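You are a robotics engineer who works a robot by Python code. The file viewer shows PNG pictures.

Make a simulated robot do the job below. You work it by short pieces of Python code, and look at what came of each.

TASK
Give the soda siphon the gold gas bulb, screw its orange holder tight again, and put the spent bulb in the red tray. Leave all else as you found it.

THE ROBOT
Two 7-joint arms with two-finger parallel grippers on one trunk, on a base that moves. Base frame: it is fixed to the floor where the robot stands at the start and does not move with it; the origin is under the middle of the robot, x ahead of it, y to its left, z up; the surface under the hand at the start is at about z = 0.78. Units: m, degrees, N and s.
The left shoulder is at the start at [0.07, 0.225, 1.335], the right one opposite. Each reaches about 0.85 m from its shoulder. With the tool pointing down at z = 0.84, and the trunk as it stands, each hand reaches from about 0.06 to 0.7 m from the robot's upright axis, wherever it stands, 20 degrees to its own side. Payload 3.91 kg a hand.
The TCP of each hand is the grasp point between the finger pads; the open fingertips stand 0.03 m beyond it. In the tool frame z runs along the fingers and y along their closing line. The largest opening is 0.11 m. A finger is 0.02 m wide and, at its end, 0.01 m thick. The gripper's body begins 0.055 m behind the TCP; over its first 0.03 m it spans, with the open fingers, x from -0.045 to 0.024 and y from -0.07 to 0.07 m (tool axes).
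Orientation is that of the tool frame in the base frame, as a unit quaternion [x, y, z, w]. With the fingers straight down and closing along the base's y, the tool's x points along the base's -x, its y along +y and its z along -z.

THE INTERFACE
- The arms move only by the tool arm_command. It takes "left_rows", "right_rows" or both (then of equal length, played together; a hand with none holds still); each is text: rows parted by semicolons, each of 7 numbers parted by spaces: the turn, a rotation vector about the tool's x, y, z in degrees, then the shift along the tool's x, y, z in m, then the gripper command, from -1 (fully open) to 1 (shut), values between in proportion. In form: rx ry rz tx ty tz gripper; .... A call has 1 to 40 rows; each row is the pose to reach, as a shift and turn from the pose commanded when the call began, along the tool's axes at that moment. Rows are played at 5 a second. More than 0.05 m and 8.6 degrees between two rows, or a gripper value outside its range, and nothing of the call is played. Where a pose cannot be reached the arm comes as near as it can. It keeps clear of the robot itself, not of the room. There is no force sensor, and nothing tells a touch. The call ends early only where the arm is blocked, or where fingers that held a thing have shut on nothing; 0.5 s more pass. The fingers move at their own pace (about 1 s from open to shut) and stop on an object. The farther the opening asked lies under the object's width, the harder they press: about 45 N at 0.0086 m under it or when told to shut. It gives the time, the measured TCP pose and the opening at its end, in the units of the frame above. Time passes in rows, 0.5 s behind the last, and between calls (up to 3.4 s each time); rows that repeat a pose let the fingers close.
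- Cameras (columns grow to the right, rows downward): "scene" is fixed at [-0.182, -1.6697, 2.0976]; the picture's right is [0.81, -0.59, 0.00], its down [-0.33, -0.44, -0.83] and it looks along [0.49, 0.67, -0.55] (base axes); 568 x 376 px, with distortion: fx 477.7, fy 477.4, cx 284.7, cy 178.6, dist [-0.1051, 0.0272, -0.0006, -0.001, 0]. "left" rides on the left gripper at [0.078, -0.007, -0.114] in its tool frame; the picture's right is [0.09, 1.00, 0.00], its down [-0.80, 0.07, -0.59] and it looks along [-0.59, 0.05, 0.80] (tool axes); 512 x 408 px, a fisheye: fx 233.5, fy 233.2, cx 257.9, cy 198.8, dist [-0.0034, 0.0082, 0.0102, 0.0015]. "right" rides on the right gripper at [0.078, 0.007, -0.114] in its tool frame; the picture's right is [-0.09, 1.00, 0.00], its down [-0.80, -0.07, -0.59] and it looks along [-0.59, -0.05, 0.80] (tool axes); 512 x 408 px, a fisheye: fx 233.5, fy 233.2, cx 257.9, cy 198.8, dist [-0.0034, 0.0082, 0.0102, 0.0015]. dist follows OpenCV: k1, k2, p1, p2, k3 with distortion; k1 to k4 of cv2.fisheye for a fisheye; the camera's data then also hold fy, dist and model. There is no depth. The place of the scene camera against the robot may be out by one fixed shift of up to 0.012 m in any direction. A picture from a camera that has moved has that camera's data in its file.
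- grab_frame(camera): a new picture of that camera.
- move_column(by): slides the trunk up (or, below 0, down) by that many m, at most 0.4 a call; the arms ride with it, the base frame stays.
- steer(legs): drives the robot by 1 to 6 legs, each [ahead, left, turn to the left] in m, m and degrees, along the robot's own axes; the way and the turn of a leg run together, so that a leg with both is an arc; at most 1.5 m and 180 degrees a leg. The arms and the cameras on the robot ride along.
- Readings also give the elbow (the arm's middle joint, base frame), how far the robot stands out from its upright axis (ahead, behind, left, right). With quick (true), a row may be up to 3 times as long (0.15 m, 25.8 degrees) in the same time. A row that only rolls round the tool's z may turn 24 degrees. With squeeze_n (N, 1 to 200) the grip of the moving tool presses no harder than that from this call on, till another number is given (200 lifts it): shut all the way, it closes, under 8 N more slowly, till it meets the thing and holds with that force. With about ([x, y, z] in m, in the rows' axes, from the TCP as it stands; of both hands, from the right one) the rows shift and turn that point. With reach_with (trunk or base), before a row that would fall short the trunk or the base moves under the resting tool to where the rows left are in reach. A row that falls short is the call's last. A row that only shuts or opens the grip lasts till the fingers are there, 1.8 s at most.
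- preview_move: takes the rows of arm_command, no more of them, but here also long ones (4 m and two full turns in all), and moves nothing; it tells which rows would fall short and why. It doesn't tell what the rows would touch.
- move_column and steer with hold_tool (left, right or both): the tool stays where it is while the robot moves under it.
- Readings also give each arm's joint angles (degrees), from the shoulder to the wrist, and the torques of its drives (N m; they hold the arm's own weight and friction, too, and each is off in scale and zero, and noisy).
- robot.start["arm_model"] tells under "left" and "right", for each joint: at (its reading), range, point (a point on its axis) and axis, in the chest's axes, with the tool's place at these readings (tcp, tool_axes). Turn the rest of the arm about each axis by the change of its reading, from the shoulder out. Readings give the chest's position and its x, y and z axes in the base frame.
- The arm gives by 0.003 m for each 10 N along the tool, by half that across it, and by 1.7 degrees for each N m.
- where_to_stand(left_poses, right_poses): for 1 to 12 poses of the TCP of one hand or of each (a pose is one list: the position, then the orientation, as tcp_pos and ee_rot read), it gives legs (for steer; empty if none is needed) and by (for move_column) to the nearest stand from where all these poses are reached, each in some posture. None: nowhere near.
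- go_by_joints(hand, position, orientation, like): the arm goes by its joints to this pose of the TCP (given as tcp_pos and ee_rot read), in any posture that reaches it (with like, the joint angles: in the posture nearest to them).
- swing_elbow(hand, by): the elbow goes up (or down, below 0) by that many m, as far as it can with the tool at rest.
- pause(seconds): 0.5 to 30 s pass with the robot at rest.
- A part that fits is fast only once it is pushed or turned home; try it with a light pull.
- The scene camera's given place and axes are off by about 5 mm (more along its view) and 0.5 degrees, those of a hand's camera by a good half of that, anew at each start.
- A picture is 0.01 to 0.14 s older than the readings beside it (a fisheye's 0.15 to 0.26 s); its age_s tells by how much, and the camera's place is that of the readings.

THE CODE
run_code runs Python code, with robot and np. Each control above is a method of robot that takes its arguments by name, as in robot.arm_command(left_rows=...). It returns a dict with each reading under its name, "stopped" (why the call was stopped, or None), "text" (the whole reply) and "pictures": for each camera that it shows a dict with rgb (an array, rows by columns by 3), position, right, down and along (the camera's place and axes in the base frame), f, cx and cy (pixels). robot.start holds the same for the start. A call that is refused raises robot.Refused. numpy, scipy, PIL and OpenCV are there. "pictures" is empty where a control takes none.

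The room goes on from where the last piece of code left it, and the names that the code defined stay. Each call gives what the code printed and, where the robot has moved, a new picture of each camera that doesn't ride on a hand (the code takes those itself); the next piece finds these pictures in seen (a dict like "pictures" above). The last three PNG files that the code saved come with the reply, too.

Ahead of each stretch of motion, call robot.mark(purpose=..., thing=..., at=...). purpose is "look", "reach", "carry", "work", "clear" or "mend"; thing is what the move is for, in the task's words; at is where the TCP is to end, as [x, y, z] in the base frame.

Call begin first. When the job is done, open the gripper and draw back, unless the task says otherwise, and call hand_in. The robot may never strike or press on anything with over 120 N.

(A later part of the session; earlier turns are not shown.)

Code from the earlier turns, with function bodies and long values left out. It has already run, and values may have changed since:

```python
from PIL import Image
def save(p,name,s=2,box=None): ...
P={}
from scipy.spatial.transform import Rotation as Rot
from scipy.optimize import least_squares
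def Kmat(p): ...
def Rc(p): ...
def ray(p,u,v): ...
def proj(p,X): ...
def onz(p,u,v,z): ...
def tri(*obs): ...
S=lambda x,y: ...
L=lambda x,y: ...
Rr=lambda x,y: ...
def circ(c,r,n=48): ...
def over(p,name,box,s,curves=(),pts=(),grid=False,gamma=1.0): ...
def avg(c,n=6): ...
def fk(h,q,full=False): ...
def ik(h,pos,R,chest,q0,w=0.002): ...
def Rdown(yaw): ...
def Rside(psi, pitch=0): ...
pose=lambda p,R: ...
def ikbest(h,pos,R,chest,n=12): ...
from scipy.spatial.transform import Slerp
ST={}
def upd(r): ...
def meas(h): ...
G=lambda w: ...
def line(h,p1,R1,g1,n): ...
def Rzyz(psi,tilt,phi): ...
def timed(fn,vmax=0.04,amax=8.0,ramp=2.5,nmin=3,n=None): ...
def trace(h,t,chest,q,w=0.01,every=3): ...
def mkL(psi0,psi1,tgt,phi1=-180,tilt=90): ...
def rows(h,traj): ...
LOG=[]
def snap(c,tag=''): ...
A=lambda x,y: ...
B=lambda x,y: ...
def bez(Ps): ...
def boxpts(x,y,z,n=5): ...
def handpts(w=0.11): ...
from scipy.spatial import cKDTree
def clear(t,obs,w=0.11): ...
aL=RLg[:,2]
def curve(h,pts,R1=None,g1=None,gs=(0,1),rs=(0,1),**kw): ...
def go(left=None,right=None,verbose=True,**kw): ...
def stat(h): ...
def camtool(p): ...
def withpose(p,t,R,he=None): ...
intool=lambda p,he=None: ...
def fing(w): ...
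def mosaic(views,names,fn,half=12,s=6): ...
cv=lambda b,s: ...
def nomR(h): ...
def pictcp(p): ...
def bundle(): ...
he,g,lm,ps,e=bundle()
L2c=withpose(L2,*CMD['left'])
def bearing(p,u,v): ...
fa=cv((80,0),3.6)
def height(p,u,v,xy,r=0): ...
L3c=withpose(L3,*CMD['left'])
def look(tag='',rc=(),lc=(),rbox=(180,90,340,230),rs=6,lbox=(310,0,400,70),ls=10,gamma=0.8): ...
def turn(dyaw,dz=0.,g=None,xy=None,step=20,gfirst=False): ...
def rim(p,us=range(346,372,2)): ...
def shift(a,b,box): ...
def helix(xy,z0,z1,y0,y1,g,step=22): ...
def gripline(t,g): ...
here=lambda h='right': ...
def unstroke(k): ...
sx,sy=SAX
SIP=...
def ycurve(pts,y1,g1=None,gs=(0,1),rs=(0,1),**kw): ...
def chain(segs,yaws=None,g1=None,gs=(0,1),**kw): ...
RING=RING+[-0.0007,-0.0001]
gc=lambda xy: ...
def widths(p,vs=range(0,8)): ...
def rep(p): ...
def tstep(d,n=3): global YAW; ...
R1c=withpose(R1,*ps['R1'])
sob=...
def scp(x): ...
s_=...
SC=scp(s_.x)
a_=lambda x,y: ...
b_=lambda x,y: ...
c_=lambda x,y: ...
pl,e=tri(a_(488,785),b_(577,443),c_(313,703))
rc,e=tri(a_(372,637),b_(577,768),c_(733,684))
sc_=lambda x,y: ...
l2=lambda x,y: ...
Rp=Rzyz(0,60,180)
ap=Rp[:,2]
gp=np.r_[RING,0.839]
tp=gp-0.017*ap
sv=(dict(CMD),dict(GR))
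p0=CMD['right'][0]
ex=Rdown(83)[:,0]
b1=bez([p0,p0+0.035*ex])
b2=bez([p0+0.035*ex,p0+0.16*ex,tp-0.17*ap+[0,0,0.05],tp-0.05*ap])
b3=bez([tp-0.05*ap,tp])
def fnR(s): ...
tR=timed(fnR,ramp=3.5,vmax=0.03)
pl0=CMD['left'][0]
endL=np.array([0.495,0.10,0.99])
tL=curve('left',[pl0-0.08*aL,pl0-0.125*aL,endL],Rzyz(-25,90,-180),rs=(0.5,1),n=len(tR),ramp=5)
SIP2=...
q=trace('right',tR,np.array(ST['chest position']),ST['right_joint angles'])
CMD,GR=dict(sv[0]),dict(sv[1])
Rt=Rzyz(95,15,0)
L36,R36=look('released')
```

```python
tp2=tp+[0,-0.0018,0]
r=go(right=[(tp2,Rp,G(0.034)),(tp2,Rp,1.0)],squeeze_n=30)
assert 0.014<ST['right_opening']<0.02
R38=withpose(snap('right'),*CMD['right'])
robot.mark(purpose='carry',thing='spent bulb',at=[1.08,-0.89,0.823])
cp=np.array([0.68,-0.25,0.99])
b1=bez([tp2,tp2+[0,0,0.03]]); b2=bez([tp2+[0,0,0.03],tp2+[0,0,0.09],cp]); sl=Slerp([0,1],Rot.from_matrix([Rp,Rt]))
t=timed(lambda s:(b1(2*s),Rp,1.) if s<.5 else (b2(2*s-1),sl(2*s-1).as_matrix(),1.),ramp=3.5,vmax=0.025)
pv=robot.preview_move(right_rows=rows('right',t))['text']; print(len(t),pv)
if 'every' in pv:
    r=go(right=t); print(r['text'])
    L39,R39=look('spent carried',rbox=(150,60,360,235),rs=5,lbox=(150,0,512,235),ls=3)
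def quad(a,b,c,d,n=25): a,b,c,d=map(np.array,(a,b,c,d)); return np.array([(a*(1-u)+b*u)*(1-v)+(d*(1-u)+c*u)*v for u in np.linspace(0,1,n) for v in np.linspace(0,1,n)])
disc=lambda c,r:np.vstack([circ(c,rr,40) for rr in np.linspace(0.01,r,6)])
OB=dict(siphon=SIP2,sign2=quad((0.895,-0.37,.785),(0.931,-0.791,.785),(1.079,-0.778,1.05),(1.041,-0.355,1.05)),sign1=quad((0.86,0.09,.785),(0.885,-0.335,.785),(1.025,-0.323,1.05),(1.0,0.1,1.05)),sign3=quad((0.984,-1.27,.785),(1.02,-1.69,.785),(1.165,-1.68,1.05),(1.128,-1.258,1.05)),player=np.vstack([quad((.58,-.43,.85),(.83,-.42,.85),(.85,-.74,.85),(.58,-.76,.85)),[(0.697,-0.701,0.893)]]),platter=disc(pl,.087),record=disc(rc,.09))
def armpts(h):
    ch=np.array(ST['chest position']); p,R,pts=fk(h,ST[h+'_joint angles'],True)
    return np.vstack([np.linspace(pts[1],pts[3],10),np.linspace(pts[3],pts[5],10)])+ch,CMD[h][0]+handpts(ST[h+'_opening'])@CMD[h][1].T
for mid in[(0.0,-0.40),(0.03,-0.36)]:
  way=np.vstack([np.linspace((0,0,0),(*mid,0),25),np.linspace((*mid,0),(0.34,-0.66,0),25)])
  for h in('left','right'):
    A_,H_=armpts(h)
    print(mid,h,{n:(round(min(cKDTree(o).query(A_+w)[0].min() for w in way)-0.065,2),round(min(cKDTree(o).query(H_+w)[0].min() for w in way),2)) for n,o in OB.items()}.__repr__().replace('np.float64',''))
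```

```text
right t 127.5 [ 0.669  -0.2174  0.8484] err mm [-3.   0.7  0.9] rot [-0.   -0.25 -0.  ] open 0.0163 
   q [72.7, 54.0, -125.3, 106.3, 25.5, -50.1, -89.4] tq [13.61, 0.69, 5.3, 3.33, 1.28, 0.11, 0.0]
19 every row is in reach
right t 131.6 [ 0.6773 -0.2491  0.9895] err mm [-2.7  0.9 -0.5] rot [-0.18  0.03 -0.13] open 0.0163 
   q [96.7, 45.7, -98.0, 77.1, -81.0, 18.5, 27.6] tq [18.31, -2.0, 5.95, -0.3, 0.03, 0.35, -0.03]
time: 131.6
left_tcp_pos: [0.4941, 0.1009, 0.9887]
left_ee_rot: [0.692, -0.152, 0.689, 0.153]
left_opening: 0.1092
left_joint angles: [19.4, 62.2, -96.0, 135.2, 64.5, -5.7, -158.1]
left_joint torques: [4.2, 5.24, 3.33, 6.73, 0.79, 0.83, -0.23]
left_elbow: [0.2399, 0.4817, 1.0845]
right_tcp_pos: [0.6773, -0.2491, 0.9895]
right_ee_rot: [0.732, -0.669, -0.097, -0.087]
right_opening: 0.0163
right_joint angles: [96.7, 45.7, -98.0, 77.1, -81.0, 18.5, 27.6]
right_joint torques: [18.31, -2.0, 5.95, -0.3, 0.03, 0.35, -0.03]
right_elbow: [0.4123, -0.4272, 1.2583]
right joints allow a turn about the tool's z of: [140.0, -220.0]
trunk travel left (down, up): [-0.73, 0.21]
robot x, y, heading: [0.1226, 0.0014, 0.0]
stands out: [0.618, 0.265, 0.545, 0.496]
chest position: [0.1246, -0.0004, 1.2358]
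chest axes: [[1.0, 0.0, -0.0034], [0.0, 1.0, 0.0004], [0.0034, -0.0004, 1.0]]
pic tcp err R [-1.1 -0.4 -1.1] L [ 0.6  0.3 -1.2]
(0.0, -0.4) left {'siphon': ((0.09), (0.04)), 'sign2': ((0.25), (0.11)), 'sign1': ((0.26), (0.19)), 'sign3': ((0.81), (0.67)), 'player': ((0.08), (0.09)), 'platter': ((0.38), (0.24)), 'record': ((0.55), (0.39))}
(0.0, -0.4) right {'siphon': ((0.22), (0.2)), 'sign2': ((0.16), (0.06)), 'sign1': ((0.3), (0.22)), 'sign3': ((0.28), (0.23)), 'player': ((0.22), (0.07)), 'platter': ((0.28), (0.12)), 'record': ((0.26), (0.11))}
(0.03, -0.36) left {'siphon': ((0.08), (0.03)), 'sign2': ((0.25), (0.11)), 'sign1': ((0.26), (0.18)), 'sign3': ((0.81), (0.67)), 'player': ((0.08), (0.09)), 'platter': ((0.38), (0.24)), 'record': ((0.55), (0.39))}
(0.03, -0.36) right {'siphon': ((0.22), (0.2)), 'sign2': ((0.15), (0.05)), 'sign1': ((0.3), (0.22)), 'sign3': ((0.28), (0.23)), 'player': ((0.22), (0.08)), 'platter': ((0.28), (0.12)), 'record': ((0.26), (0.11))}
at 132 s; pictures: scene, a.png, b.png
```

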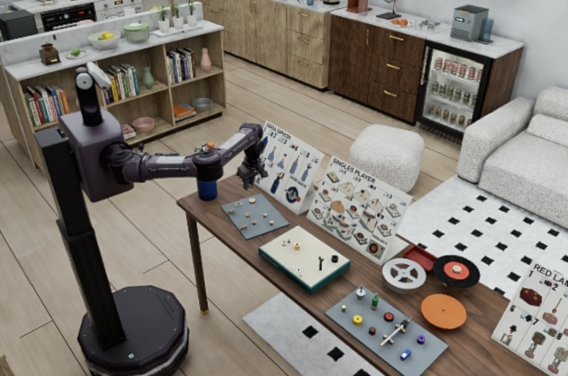

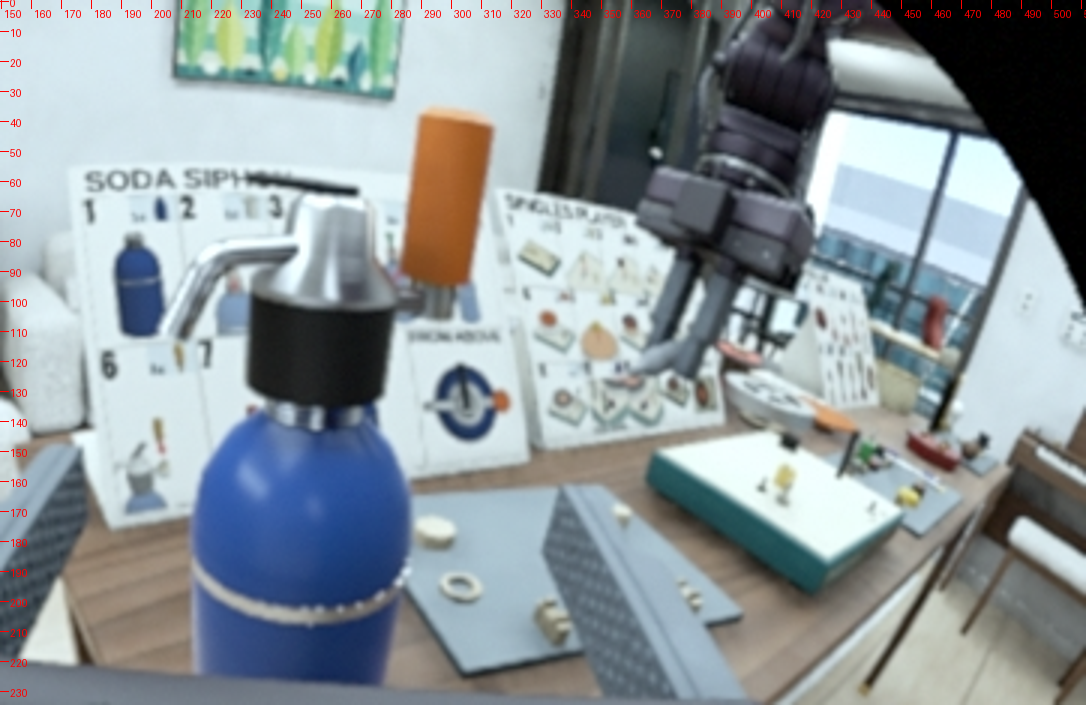

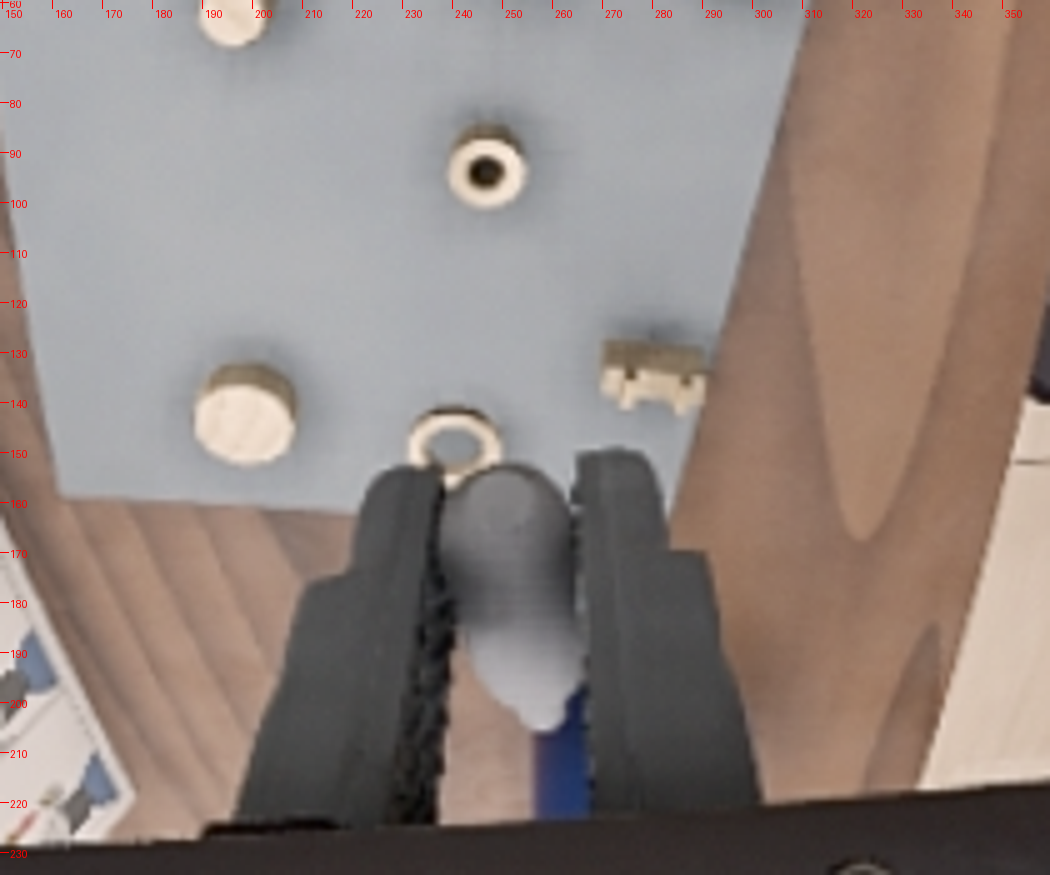

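```python
before={h:pictcp(p)[0] for h,p in(('left',LOG[-2]),('right',LOG[-1]))}; mb={h:meas(h)[0] for h in('left','right')}
r=robot.steer(legs=[[0,-0.42,0],[0.34,-0.24,0]]); upd(r); print(r['stopped'],r['text'])
a=snap('left'); b=snap('right')
for h,p in(('left',a),('right',b)):
    CMD[h]=((meas(h)[0]+pictcp(p)[0])/2,pictcp(p)[1]); print(h,CMD[h][0])
R40=withpose(b,*CMD['right']); L40=withpose(a,*CMD['left'])
def rect(c,w,l,ang,z):
    Rz=Rot.from_euler('z',ang,degrees=True).as_matrix()[:2,:2]; P_=[np.r_[np.array(c)+Rz@(sx_*w/2,sy_*l/2),z] for sx_,sy_ in((1,1),(1,-1),(-1,-1),(-1,1),(1,1))]
    return np.vstack([np.linspace(a,b,8) for a,b in zip(P_,P_[1:])])
over(R40,'a.png',(60,0,420,235),3.6,[rect((1.08,-0.873),.085,.135,5,.808),circ(pl,.087)],grid=True)
over(L40,'b.png',(0,0,512,300),2)
```

```text
None time: 137.0
left_tcp_pos: [0.837, -0.5577, 0.9894]
left_ee_rot: [0.69, -0.151, 0.691, 0.153]
left_opening: 0.1092
left_joint angles: [19.3, 62.1, -95.9, 135.0, 64.7, -5.3, -158.0]
left_joint torques: [4.68, 5.65, 3.49, 7.96, 0.92, 0.91, -0.23]
left_elbow: [0.5799, -0.1768, 1.0844]
right_tcp_pos: [1.0192, -0.9073, 0.9899]
right_ee_rot: [0.733, -0.668, -0.097, -0.086]
right_opening: 0.0163
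right_joint angles: [96.7, 45.7, -98.0, 77.0, -81.1, 18.5, 27.5]
right_joint torques: [18.39, -1.34, 6.48, 0.13, 0.09, 0.21, -0.05]
right_elbow: [0.7532, -1.0857, 1.2591]
trunk travel left (down, up): [-0.73, 0.21]
robot x, y, heading: [0.4601, -0.6575, 0.0]
stands out: [0.619, 0.265, 0.545, 0.496]
chest position: [0.4662, -0.6578, 1.2352]
chest axes: [[1.0, 0.0019, -0.0041], [-0.0019, 1.0, 0.0006], [0.0041, -0.0006, 1.0]]
left [ 0.837  -0.558   0.9892]
right [ 1.0195 -0.9076  0.9896]
at 137 s; pictures: scene, a.png, b.png
```

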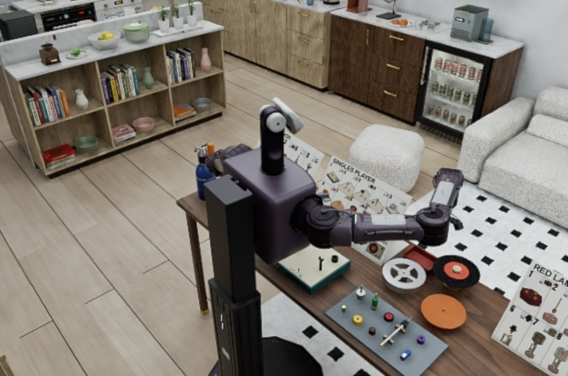

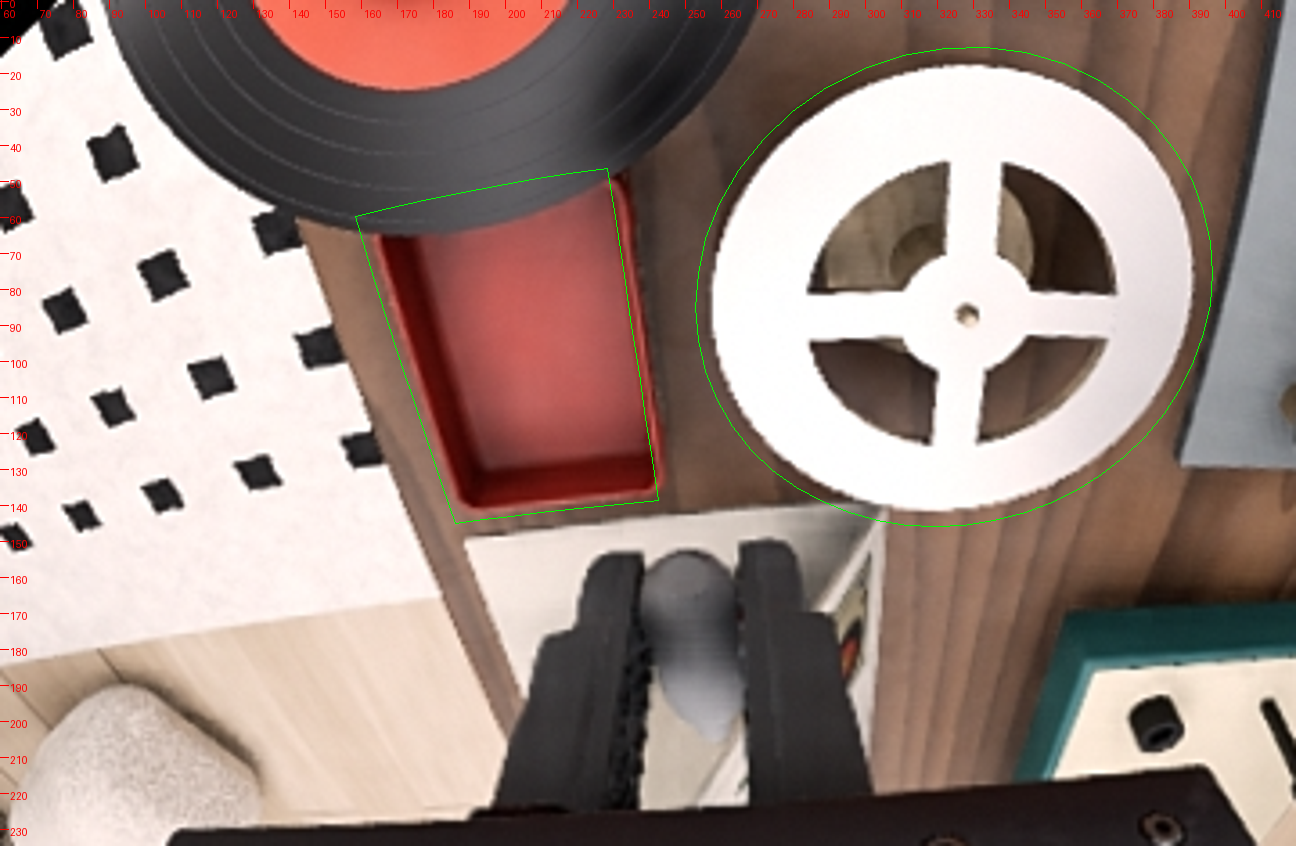

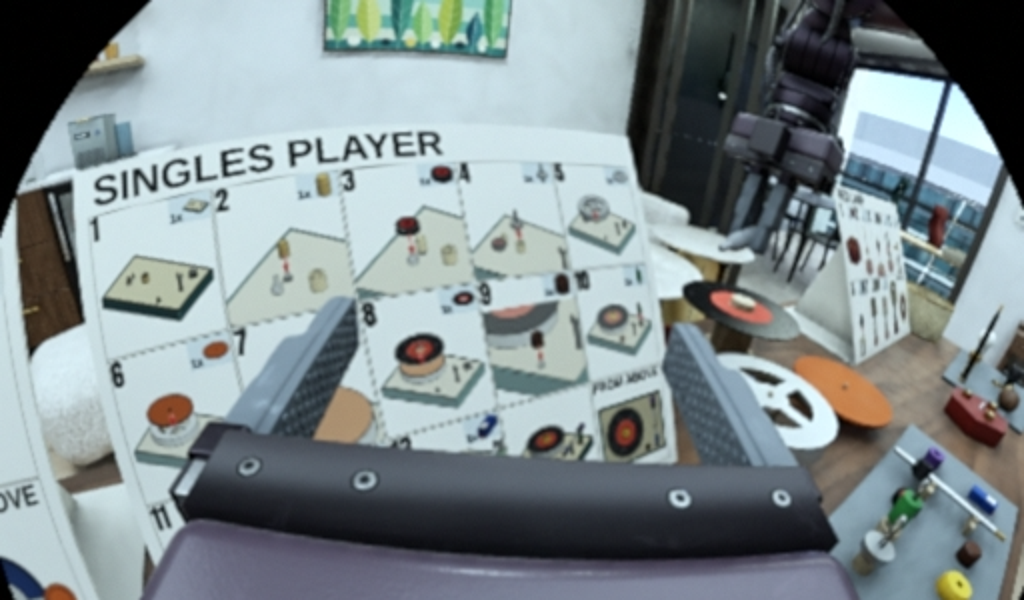

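```python
r_=lambda x,y:(R40,*cv((60,0),3.6)(x,y)); l_=lambda x,y:(L40,x/2-.5,y/2-.5)
print('platter',tri(r_(968,315),c_(313,703),l_(770,398)))
print('hub top',tri(c_(735,670),l_(743,298)),'label',tri(c_(733,684),l_(743,306)))
print('sign foot',tri(r_(464,538),c_(358,473)),'front',tri(r_(888,503),c_(128,648),l_(680,468)),'top',tri(c_(385,95),l_(627,135)))
print('rim corner',tri(r_(460,511),c_(402,485)),tri(r_(664,490),c_(305,555)))
print('floor corner',tri(r_(482,470),c_(398,525)))
for q_ in[(460,511),(664,490),(625,175),(378,235)]: print('rim',onz(*r_(*q_),0.808))
for q_ in[(482,470),(645,455),(415,238)]: print('floor',onz(*r_(*q_),0.787))
for zz in(0.85,0.86):
    E=np.array([onz(*r_(*q_),zz)[:2] for q_ in[(110,20),(170,140),(295,215),(420,235),(560,203),(680,120),(750,15)]])
    s_=least_squares(lambda x:np.linalg.norm(E-x[:2],axis=1)-x[2],[1.08,-1.03,.09]); print(zz,s_.x)
```

```text
platter (array([ 0.9318, -0.9053,  0.8371]), [0.0011, 0.0019, 0.0013])
hub top (array([ 1.0855, -1.0254,  0.8649]), [0.0016, 0.0016]) label (array([ 1.0838, -1.0268,  0.8556]), [0.0004, 0.0004])
sign foot (array([ 1.1221, -0.7758,  0.7884]), [0.0022, 0.0022]) front (array([ 0.9314, -0.7912,  0.7848]), [0.0007, 0.0034, 0.0039]) top (array([ 1.0828, -0.7754,  1.0488]), [0.0003, 0.0003])
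rim corner (array([ 1.113 , -0.8087,  0.8098]), [0.0008, 0.0008]) (array([ 1.0293, -0.8174,  0.8138]), [0.001, 0.001])
floor corner (array([ 1.1055, -0.8163,  0.7921]), [0.0008, 0.0008])
rim [ 1.1134 -0.8084  0.808 ]
rim [ 1.0295 -0.8144  0.808 ]
rim [ 1.0383 -0.9414  0.808 ]
rim [ 1.1216 -0.9288  0.808 ]
floor [ 1.1069 -0.8139  0.787 ]
floor [ 1.0375 -0.8176  0.787 ]
floor [ 1.1158 -0.9193  0.787 ]
0.85 [ 1.0852 -1.0257  0.0869]
0.86 [ 1.0823 -1.025   0.0831]
at 137 s; pictures: none, as the robot has not moved
```

```python
TT=np.array([1.0768,-0.886,0.823])
robot.mark(purpose='carry',thing='spent bulb',at=[float(x) for x in TT])
t=curve('right',[TT+[0,-0.003,0.13],TT+[0,0,0.07],TT+[0,0,0.003]],Rt,vmax=0.025,ramp=3.5); t+=[(TT,Rt,1.0)]
OB['record']=disc((1.085,-1.026,0.853),.088)
for n in('record','platter','sign2'): print(n,clear(t,OB[n],0.03).min())
pv=robot.preview_move(right_rows=rows('right',t))['text']; print(len(t),pv)
if 'every' in pv:
    r=go(right=t); print(ST['right_elbow'])
    L41,R41=look('in tray',[rect((1.0757,-0.876),.084,.128,4,.81),rect((1.0757,-0.876),.074,.118,4,.789)],rbox=(130,30,380,235),rs=4.5,lbox=(280,0,512,260),ls=4)
```

```text
record 0.018
platter 0.028
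sign2 0.078
12 every row is in reach
right t 139.9 [ 1.0758 -0.8849  0.8251] err mm [-1.   1.1  2.1] rot [ 0.14 -0.2   0.32] open 0.0163 
   q [82.4, 25.2, -112.5, 46.1, -60.0, 26.4, 22.3] tq [20.73, -0.9, 3.72, -1.36, 0.03, 0.43, -0.15]
[0.8083, -0.994, 1.1939]
pic tcp err R [-0.3  0.1  1.2] L [-0.5  2.6 -1.1]
at 140 s; pictures: scene, a.png, b.png
```

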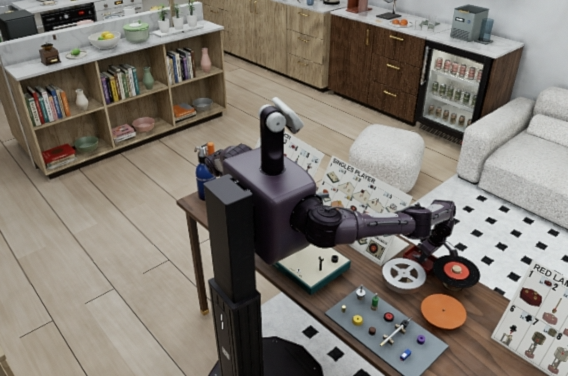

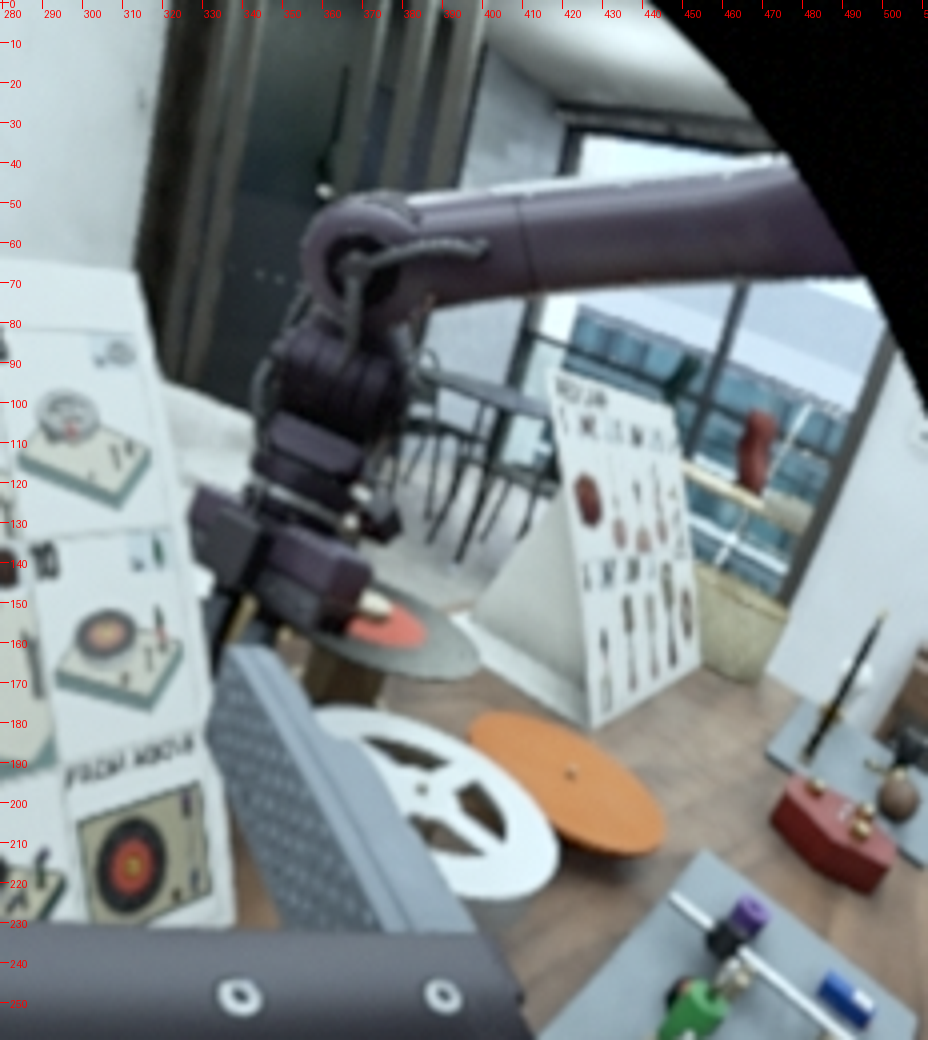

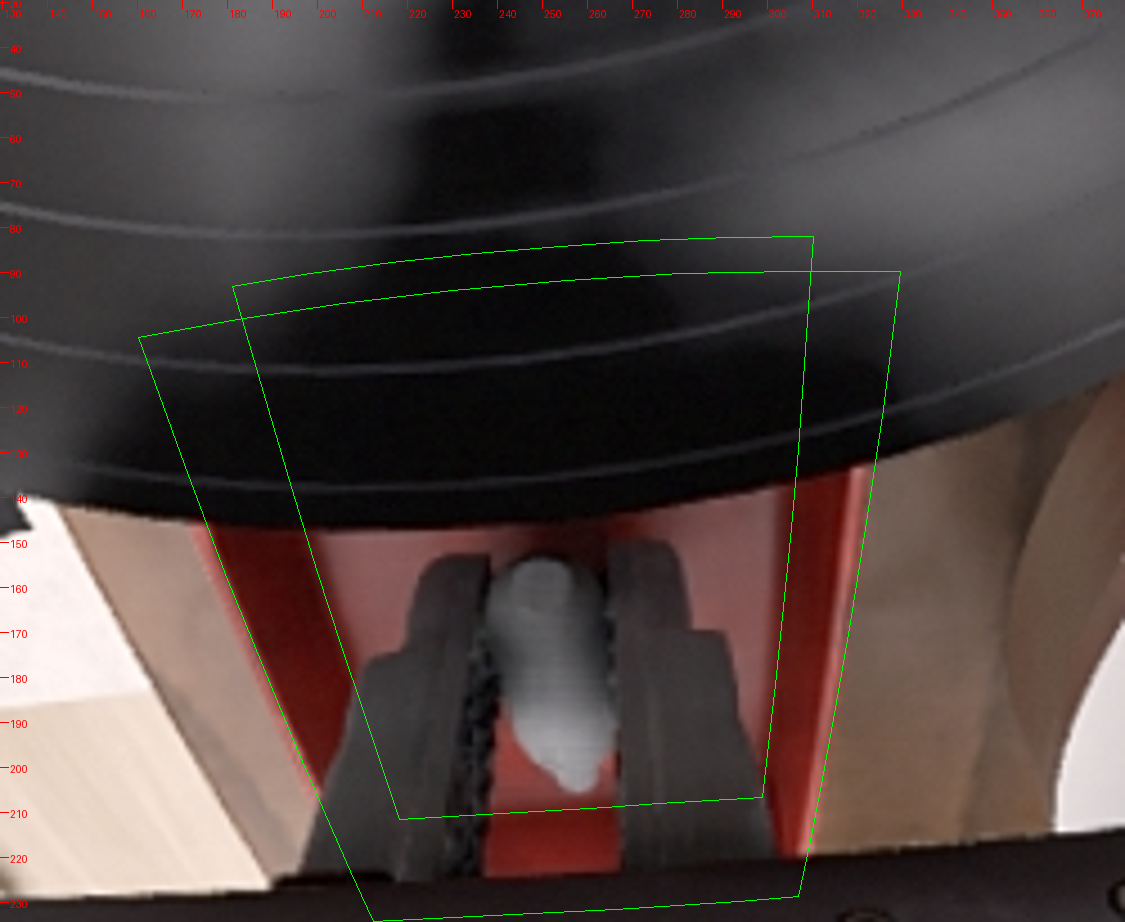

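```python
endR=np.array([1.02,-0.905,0.99])
robot.mark(purpose='clear',thing='spent bulb',at=[float(x) for x in endR])
g0=GR['right']; GR['right']=G(0.032)
t=[(TT,Rt,G(0.032))]+curve('right',[TT+[0,0,0.08],TT+[0,-0.003,0.14],endR],Rt,-1.,gs=(0.45,1),vmax=0.025,ramp=3.5); GR['right']=g0
r=go(right=t)
L42,R42=look('done',[rect((1.0757,-0.876),.084,.128,4,.81)],rbox=(60,0,420,235),rs=3.2,lbox=(0,0,512,260),ls=2)
S1=snap('scene')
im=np.vstack([P['scene']['rgb'][110:376,165:568],S1['rgb'][110:376,165:568]]); Image.fromarray(im).resize((403*3,532*3),Image.LANCZOS).save('c.png')
```

```text
right t 143.2 [ 1.0185 -0.904   0.9912] err mm [-1.5  1.   1.2] rot [ 0.04 -0.29  0.17] open 0.1075 
   q [105.3, 44.6, -112.1, 79.7, -72.5, 25.7, 32.1] tq [17.95, -3.25, 5.99, -1.07, 0.04, 0.36, -0.12]
pic tcp err R [ 0.3 -1.2  0.3] L [-0.5  2.3 -1.1]
at 143 s; pictures: scene, a.png, b.png, c.png
```

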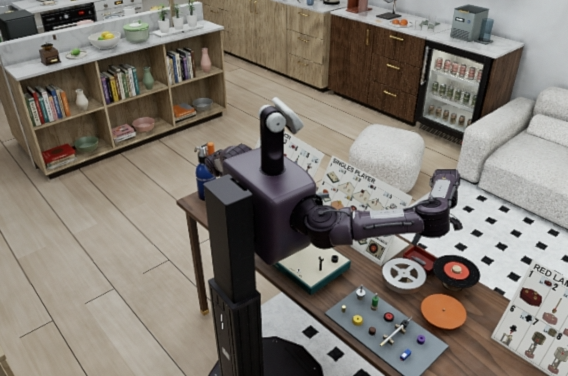

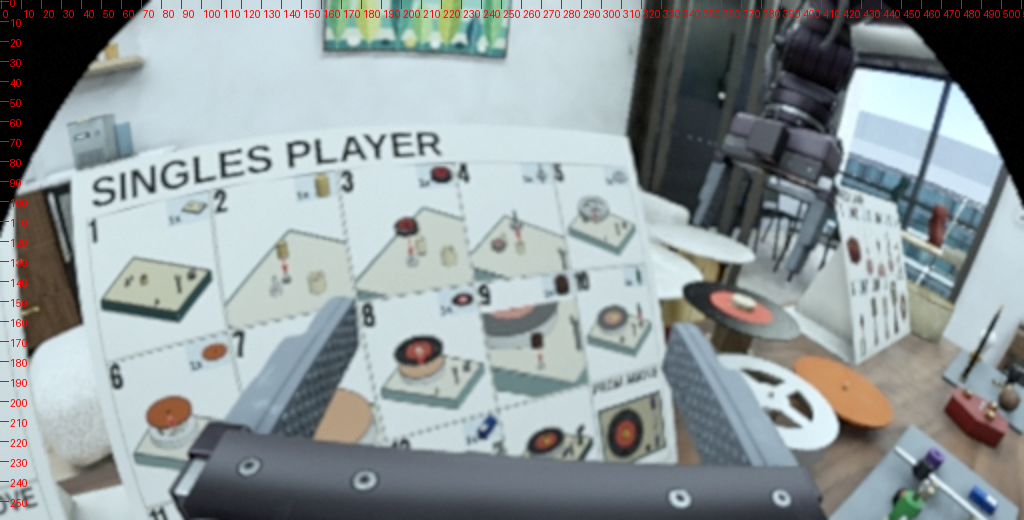

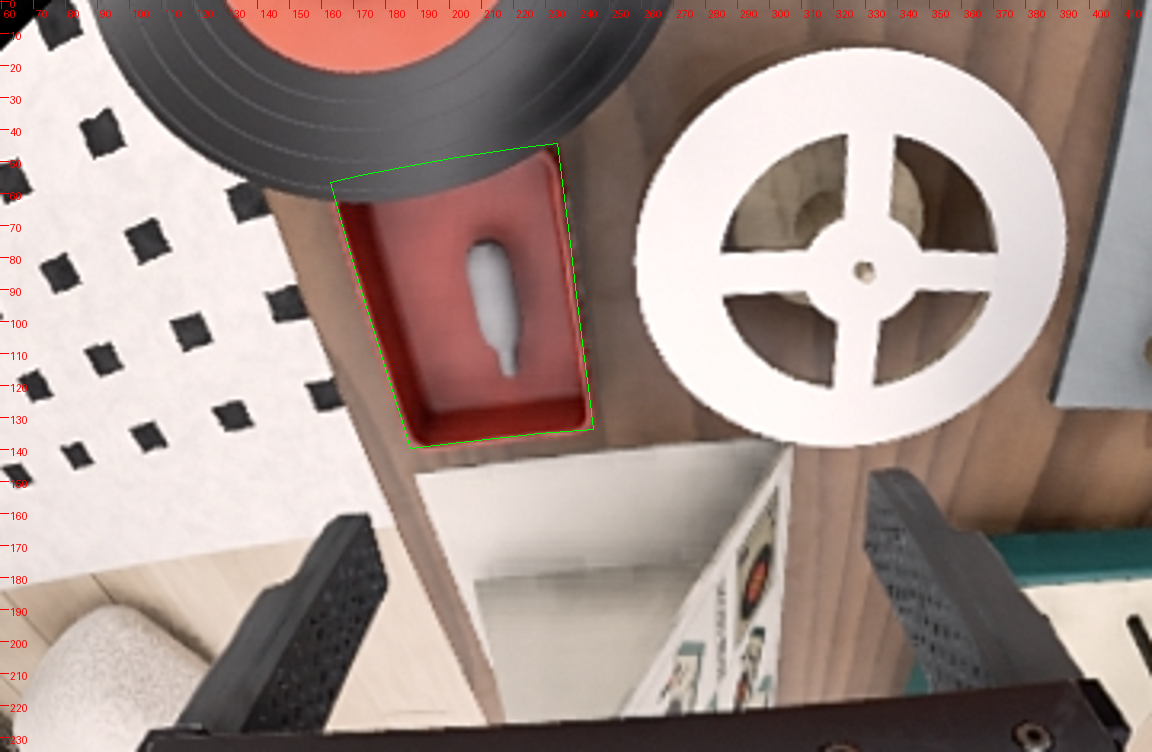

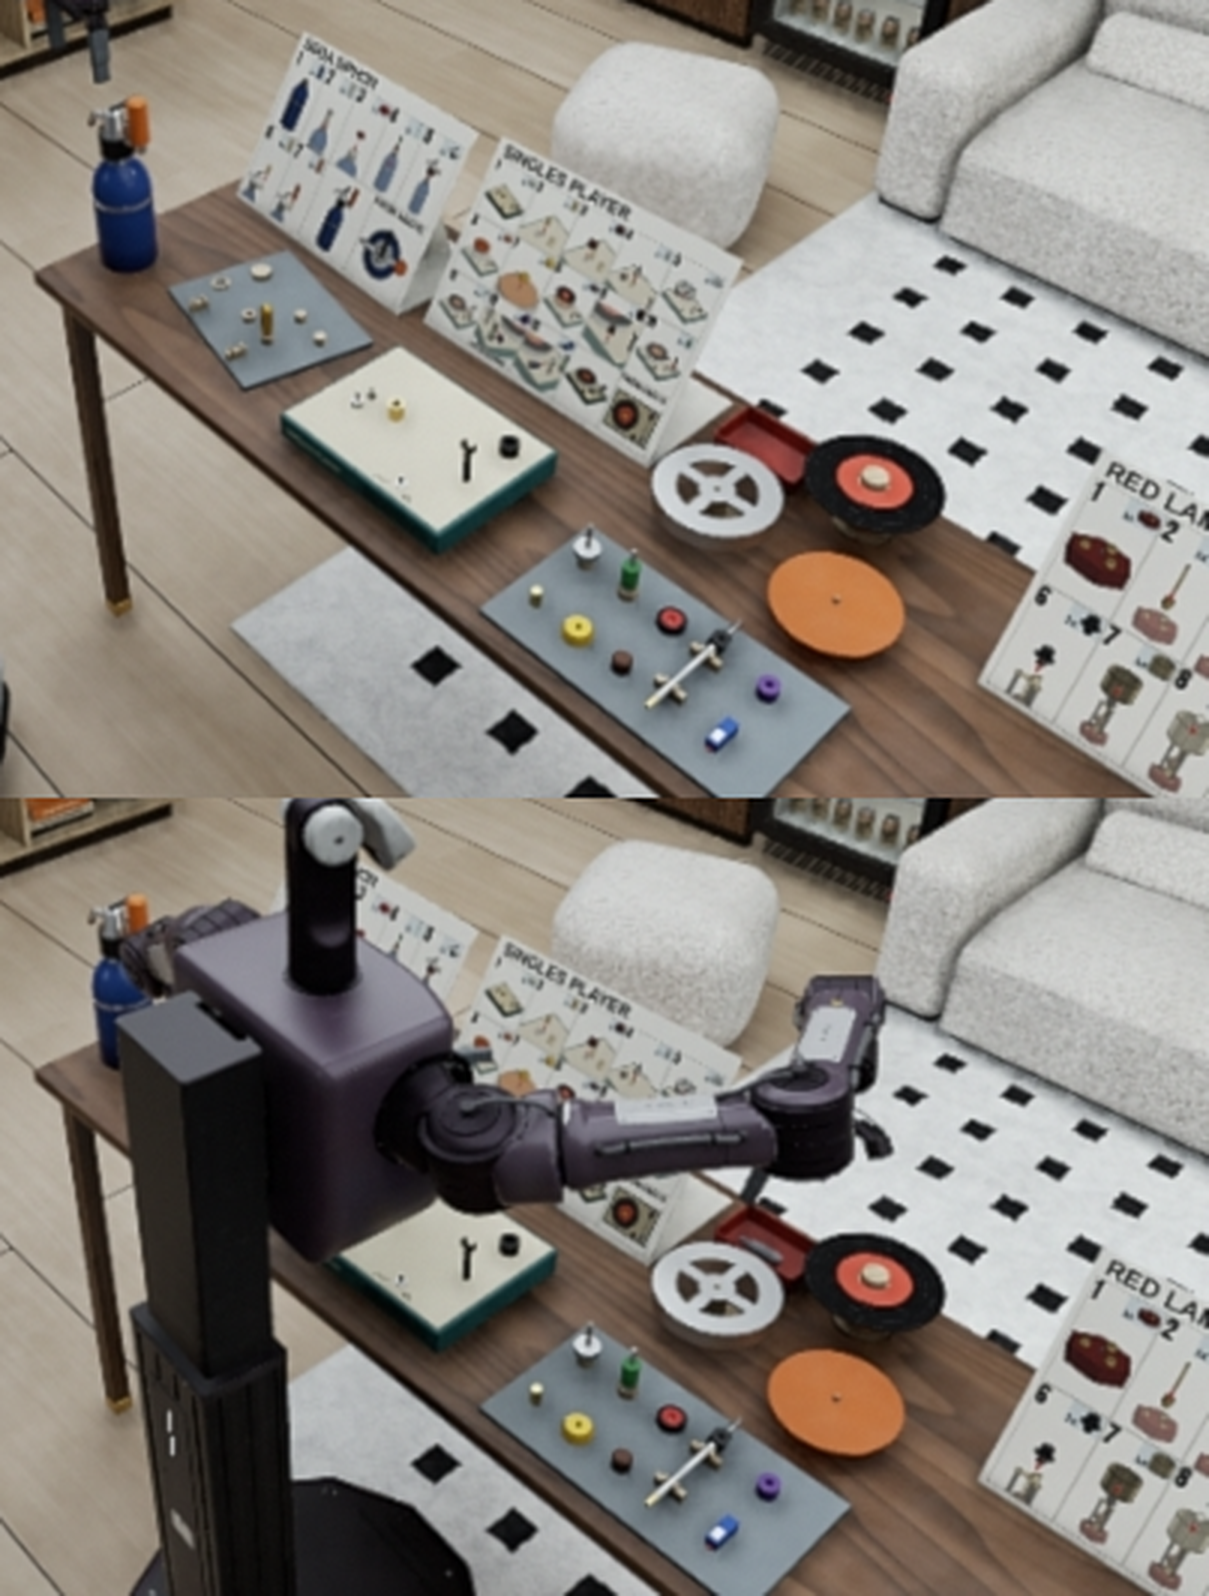

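Request:
hand_in()

```text
Handed in.
```

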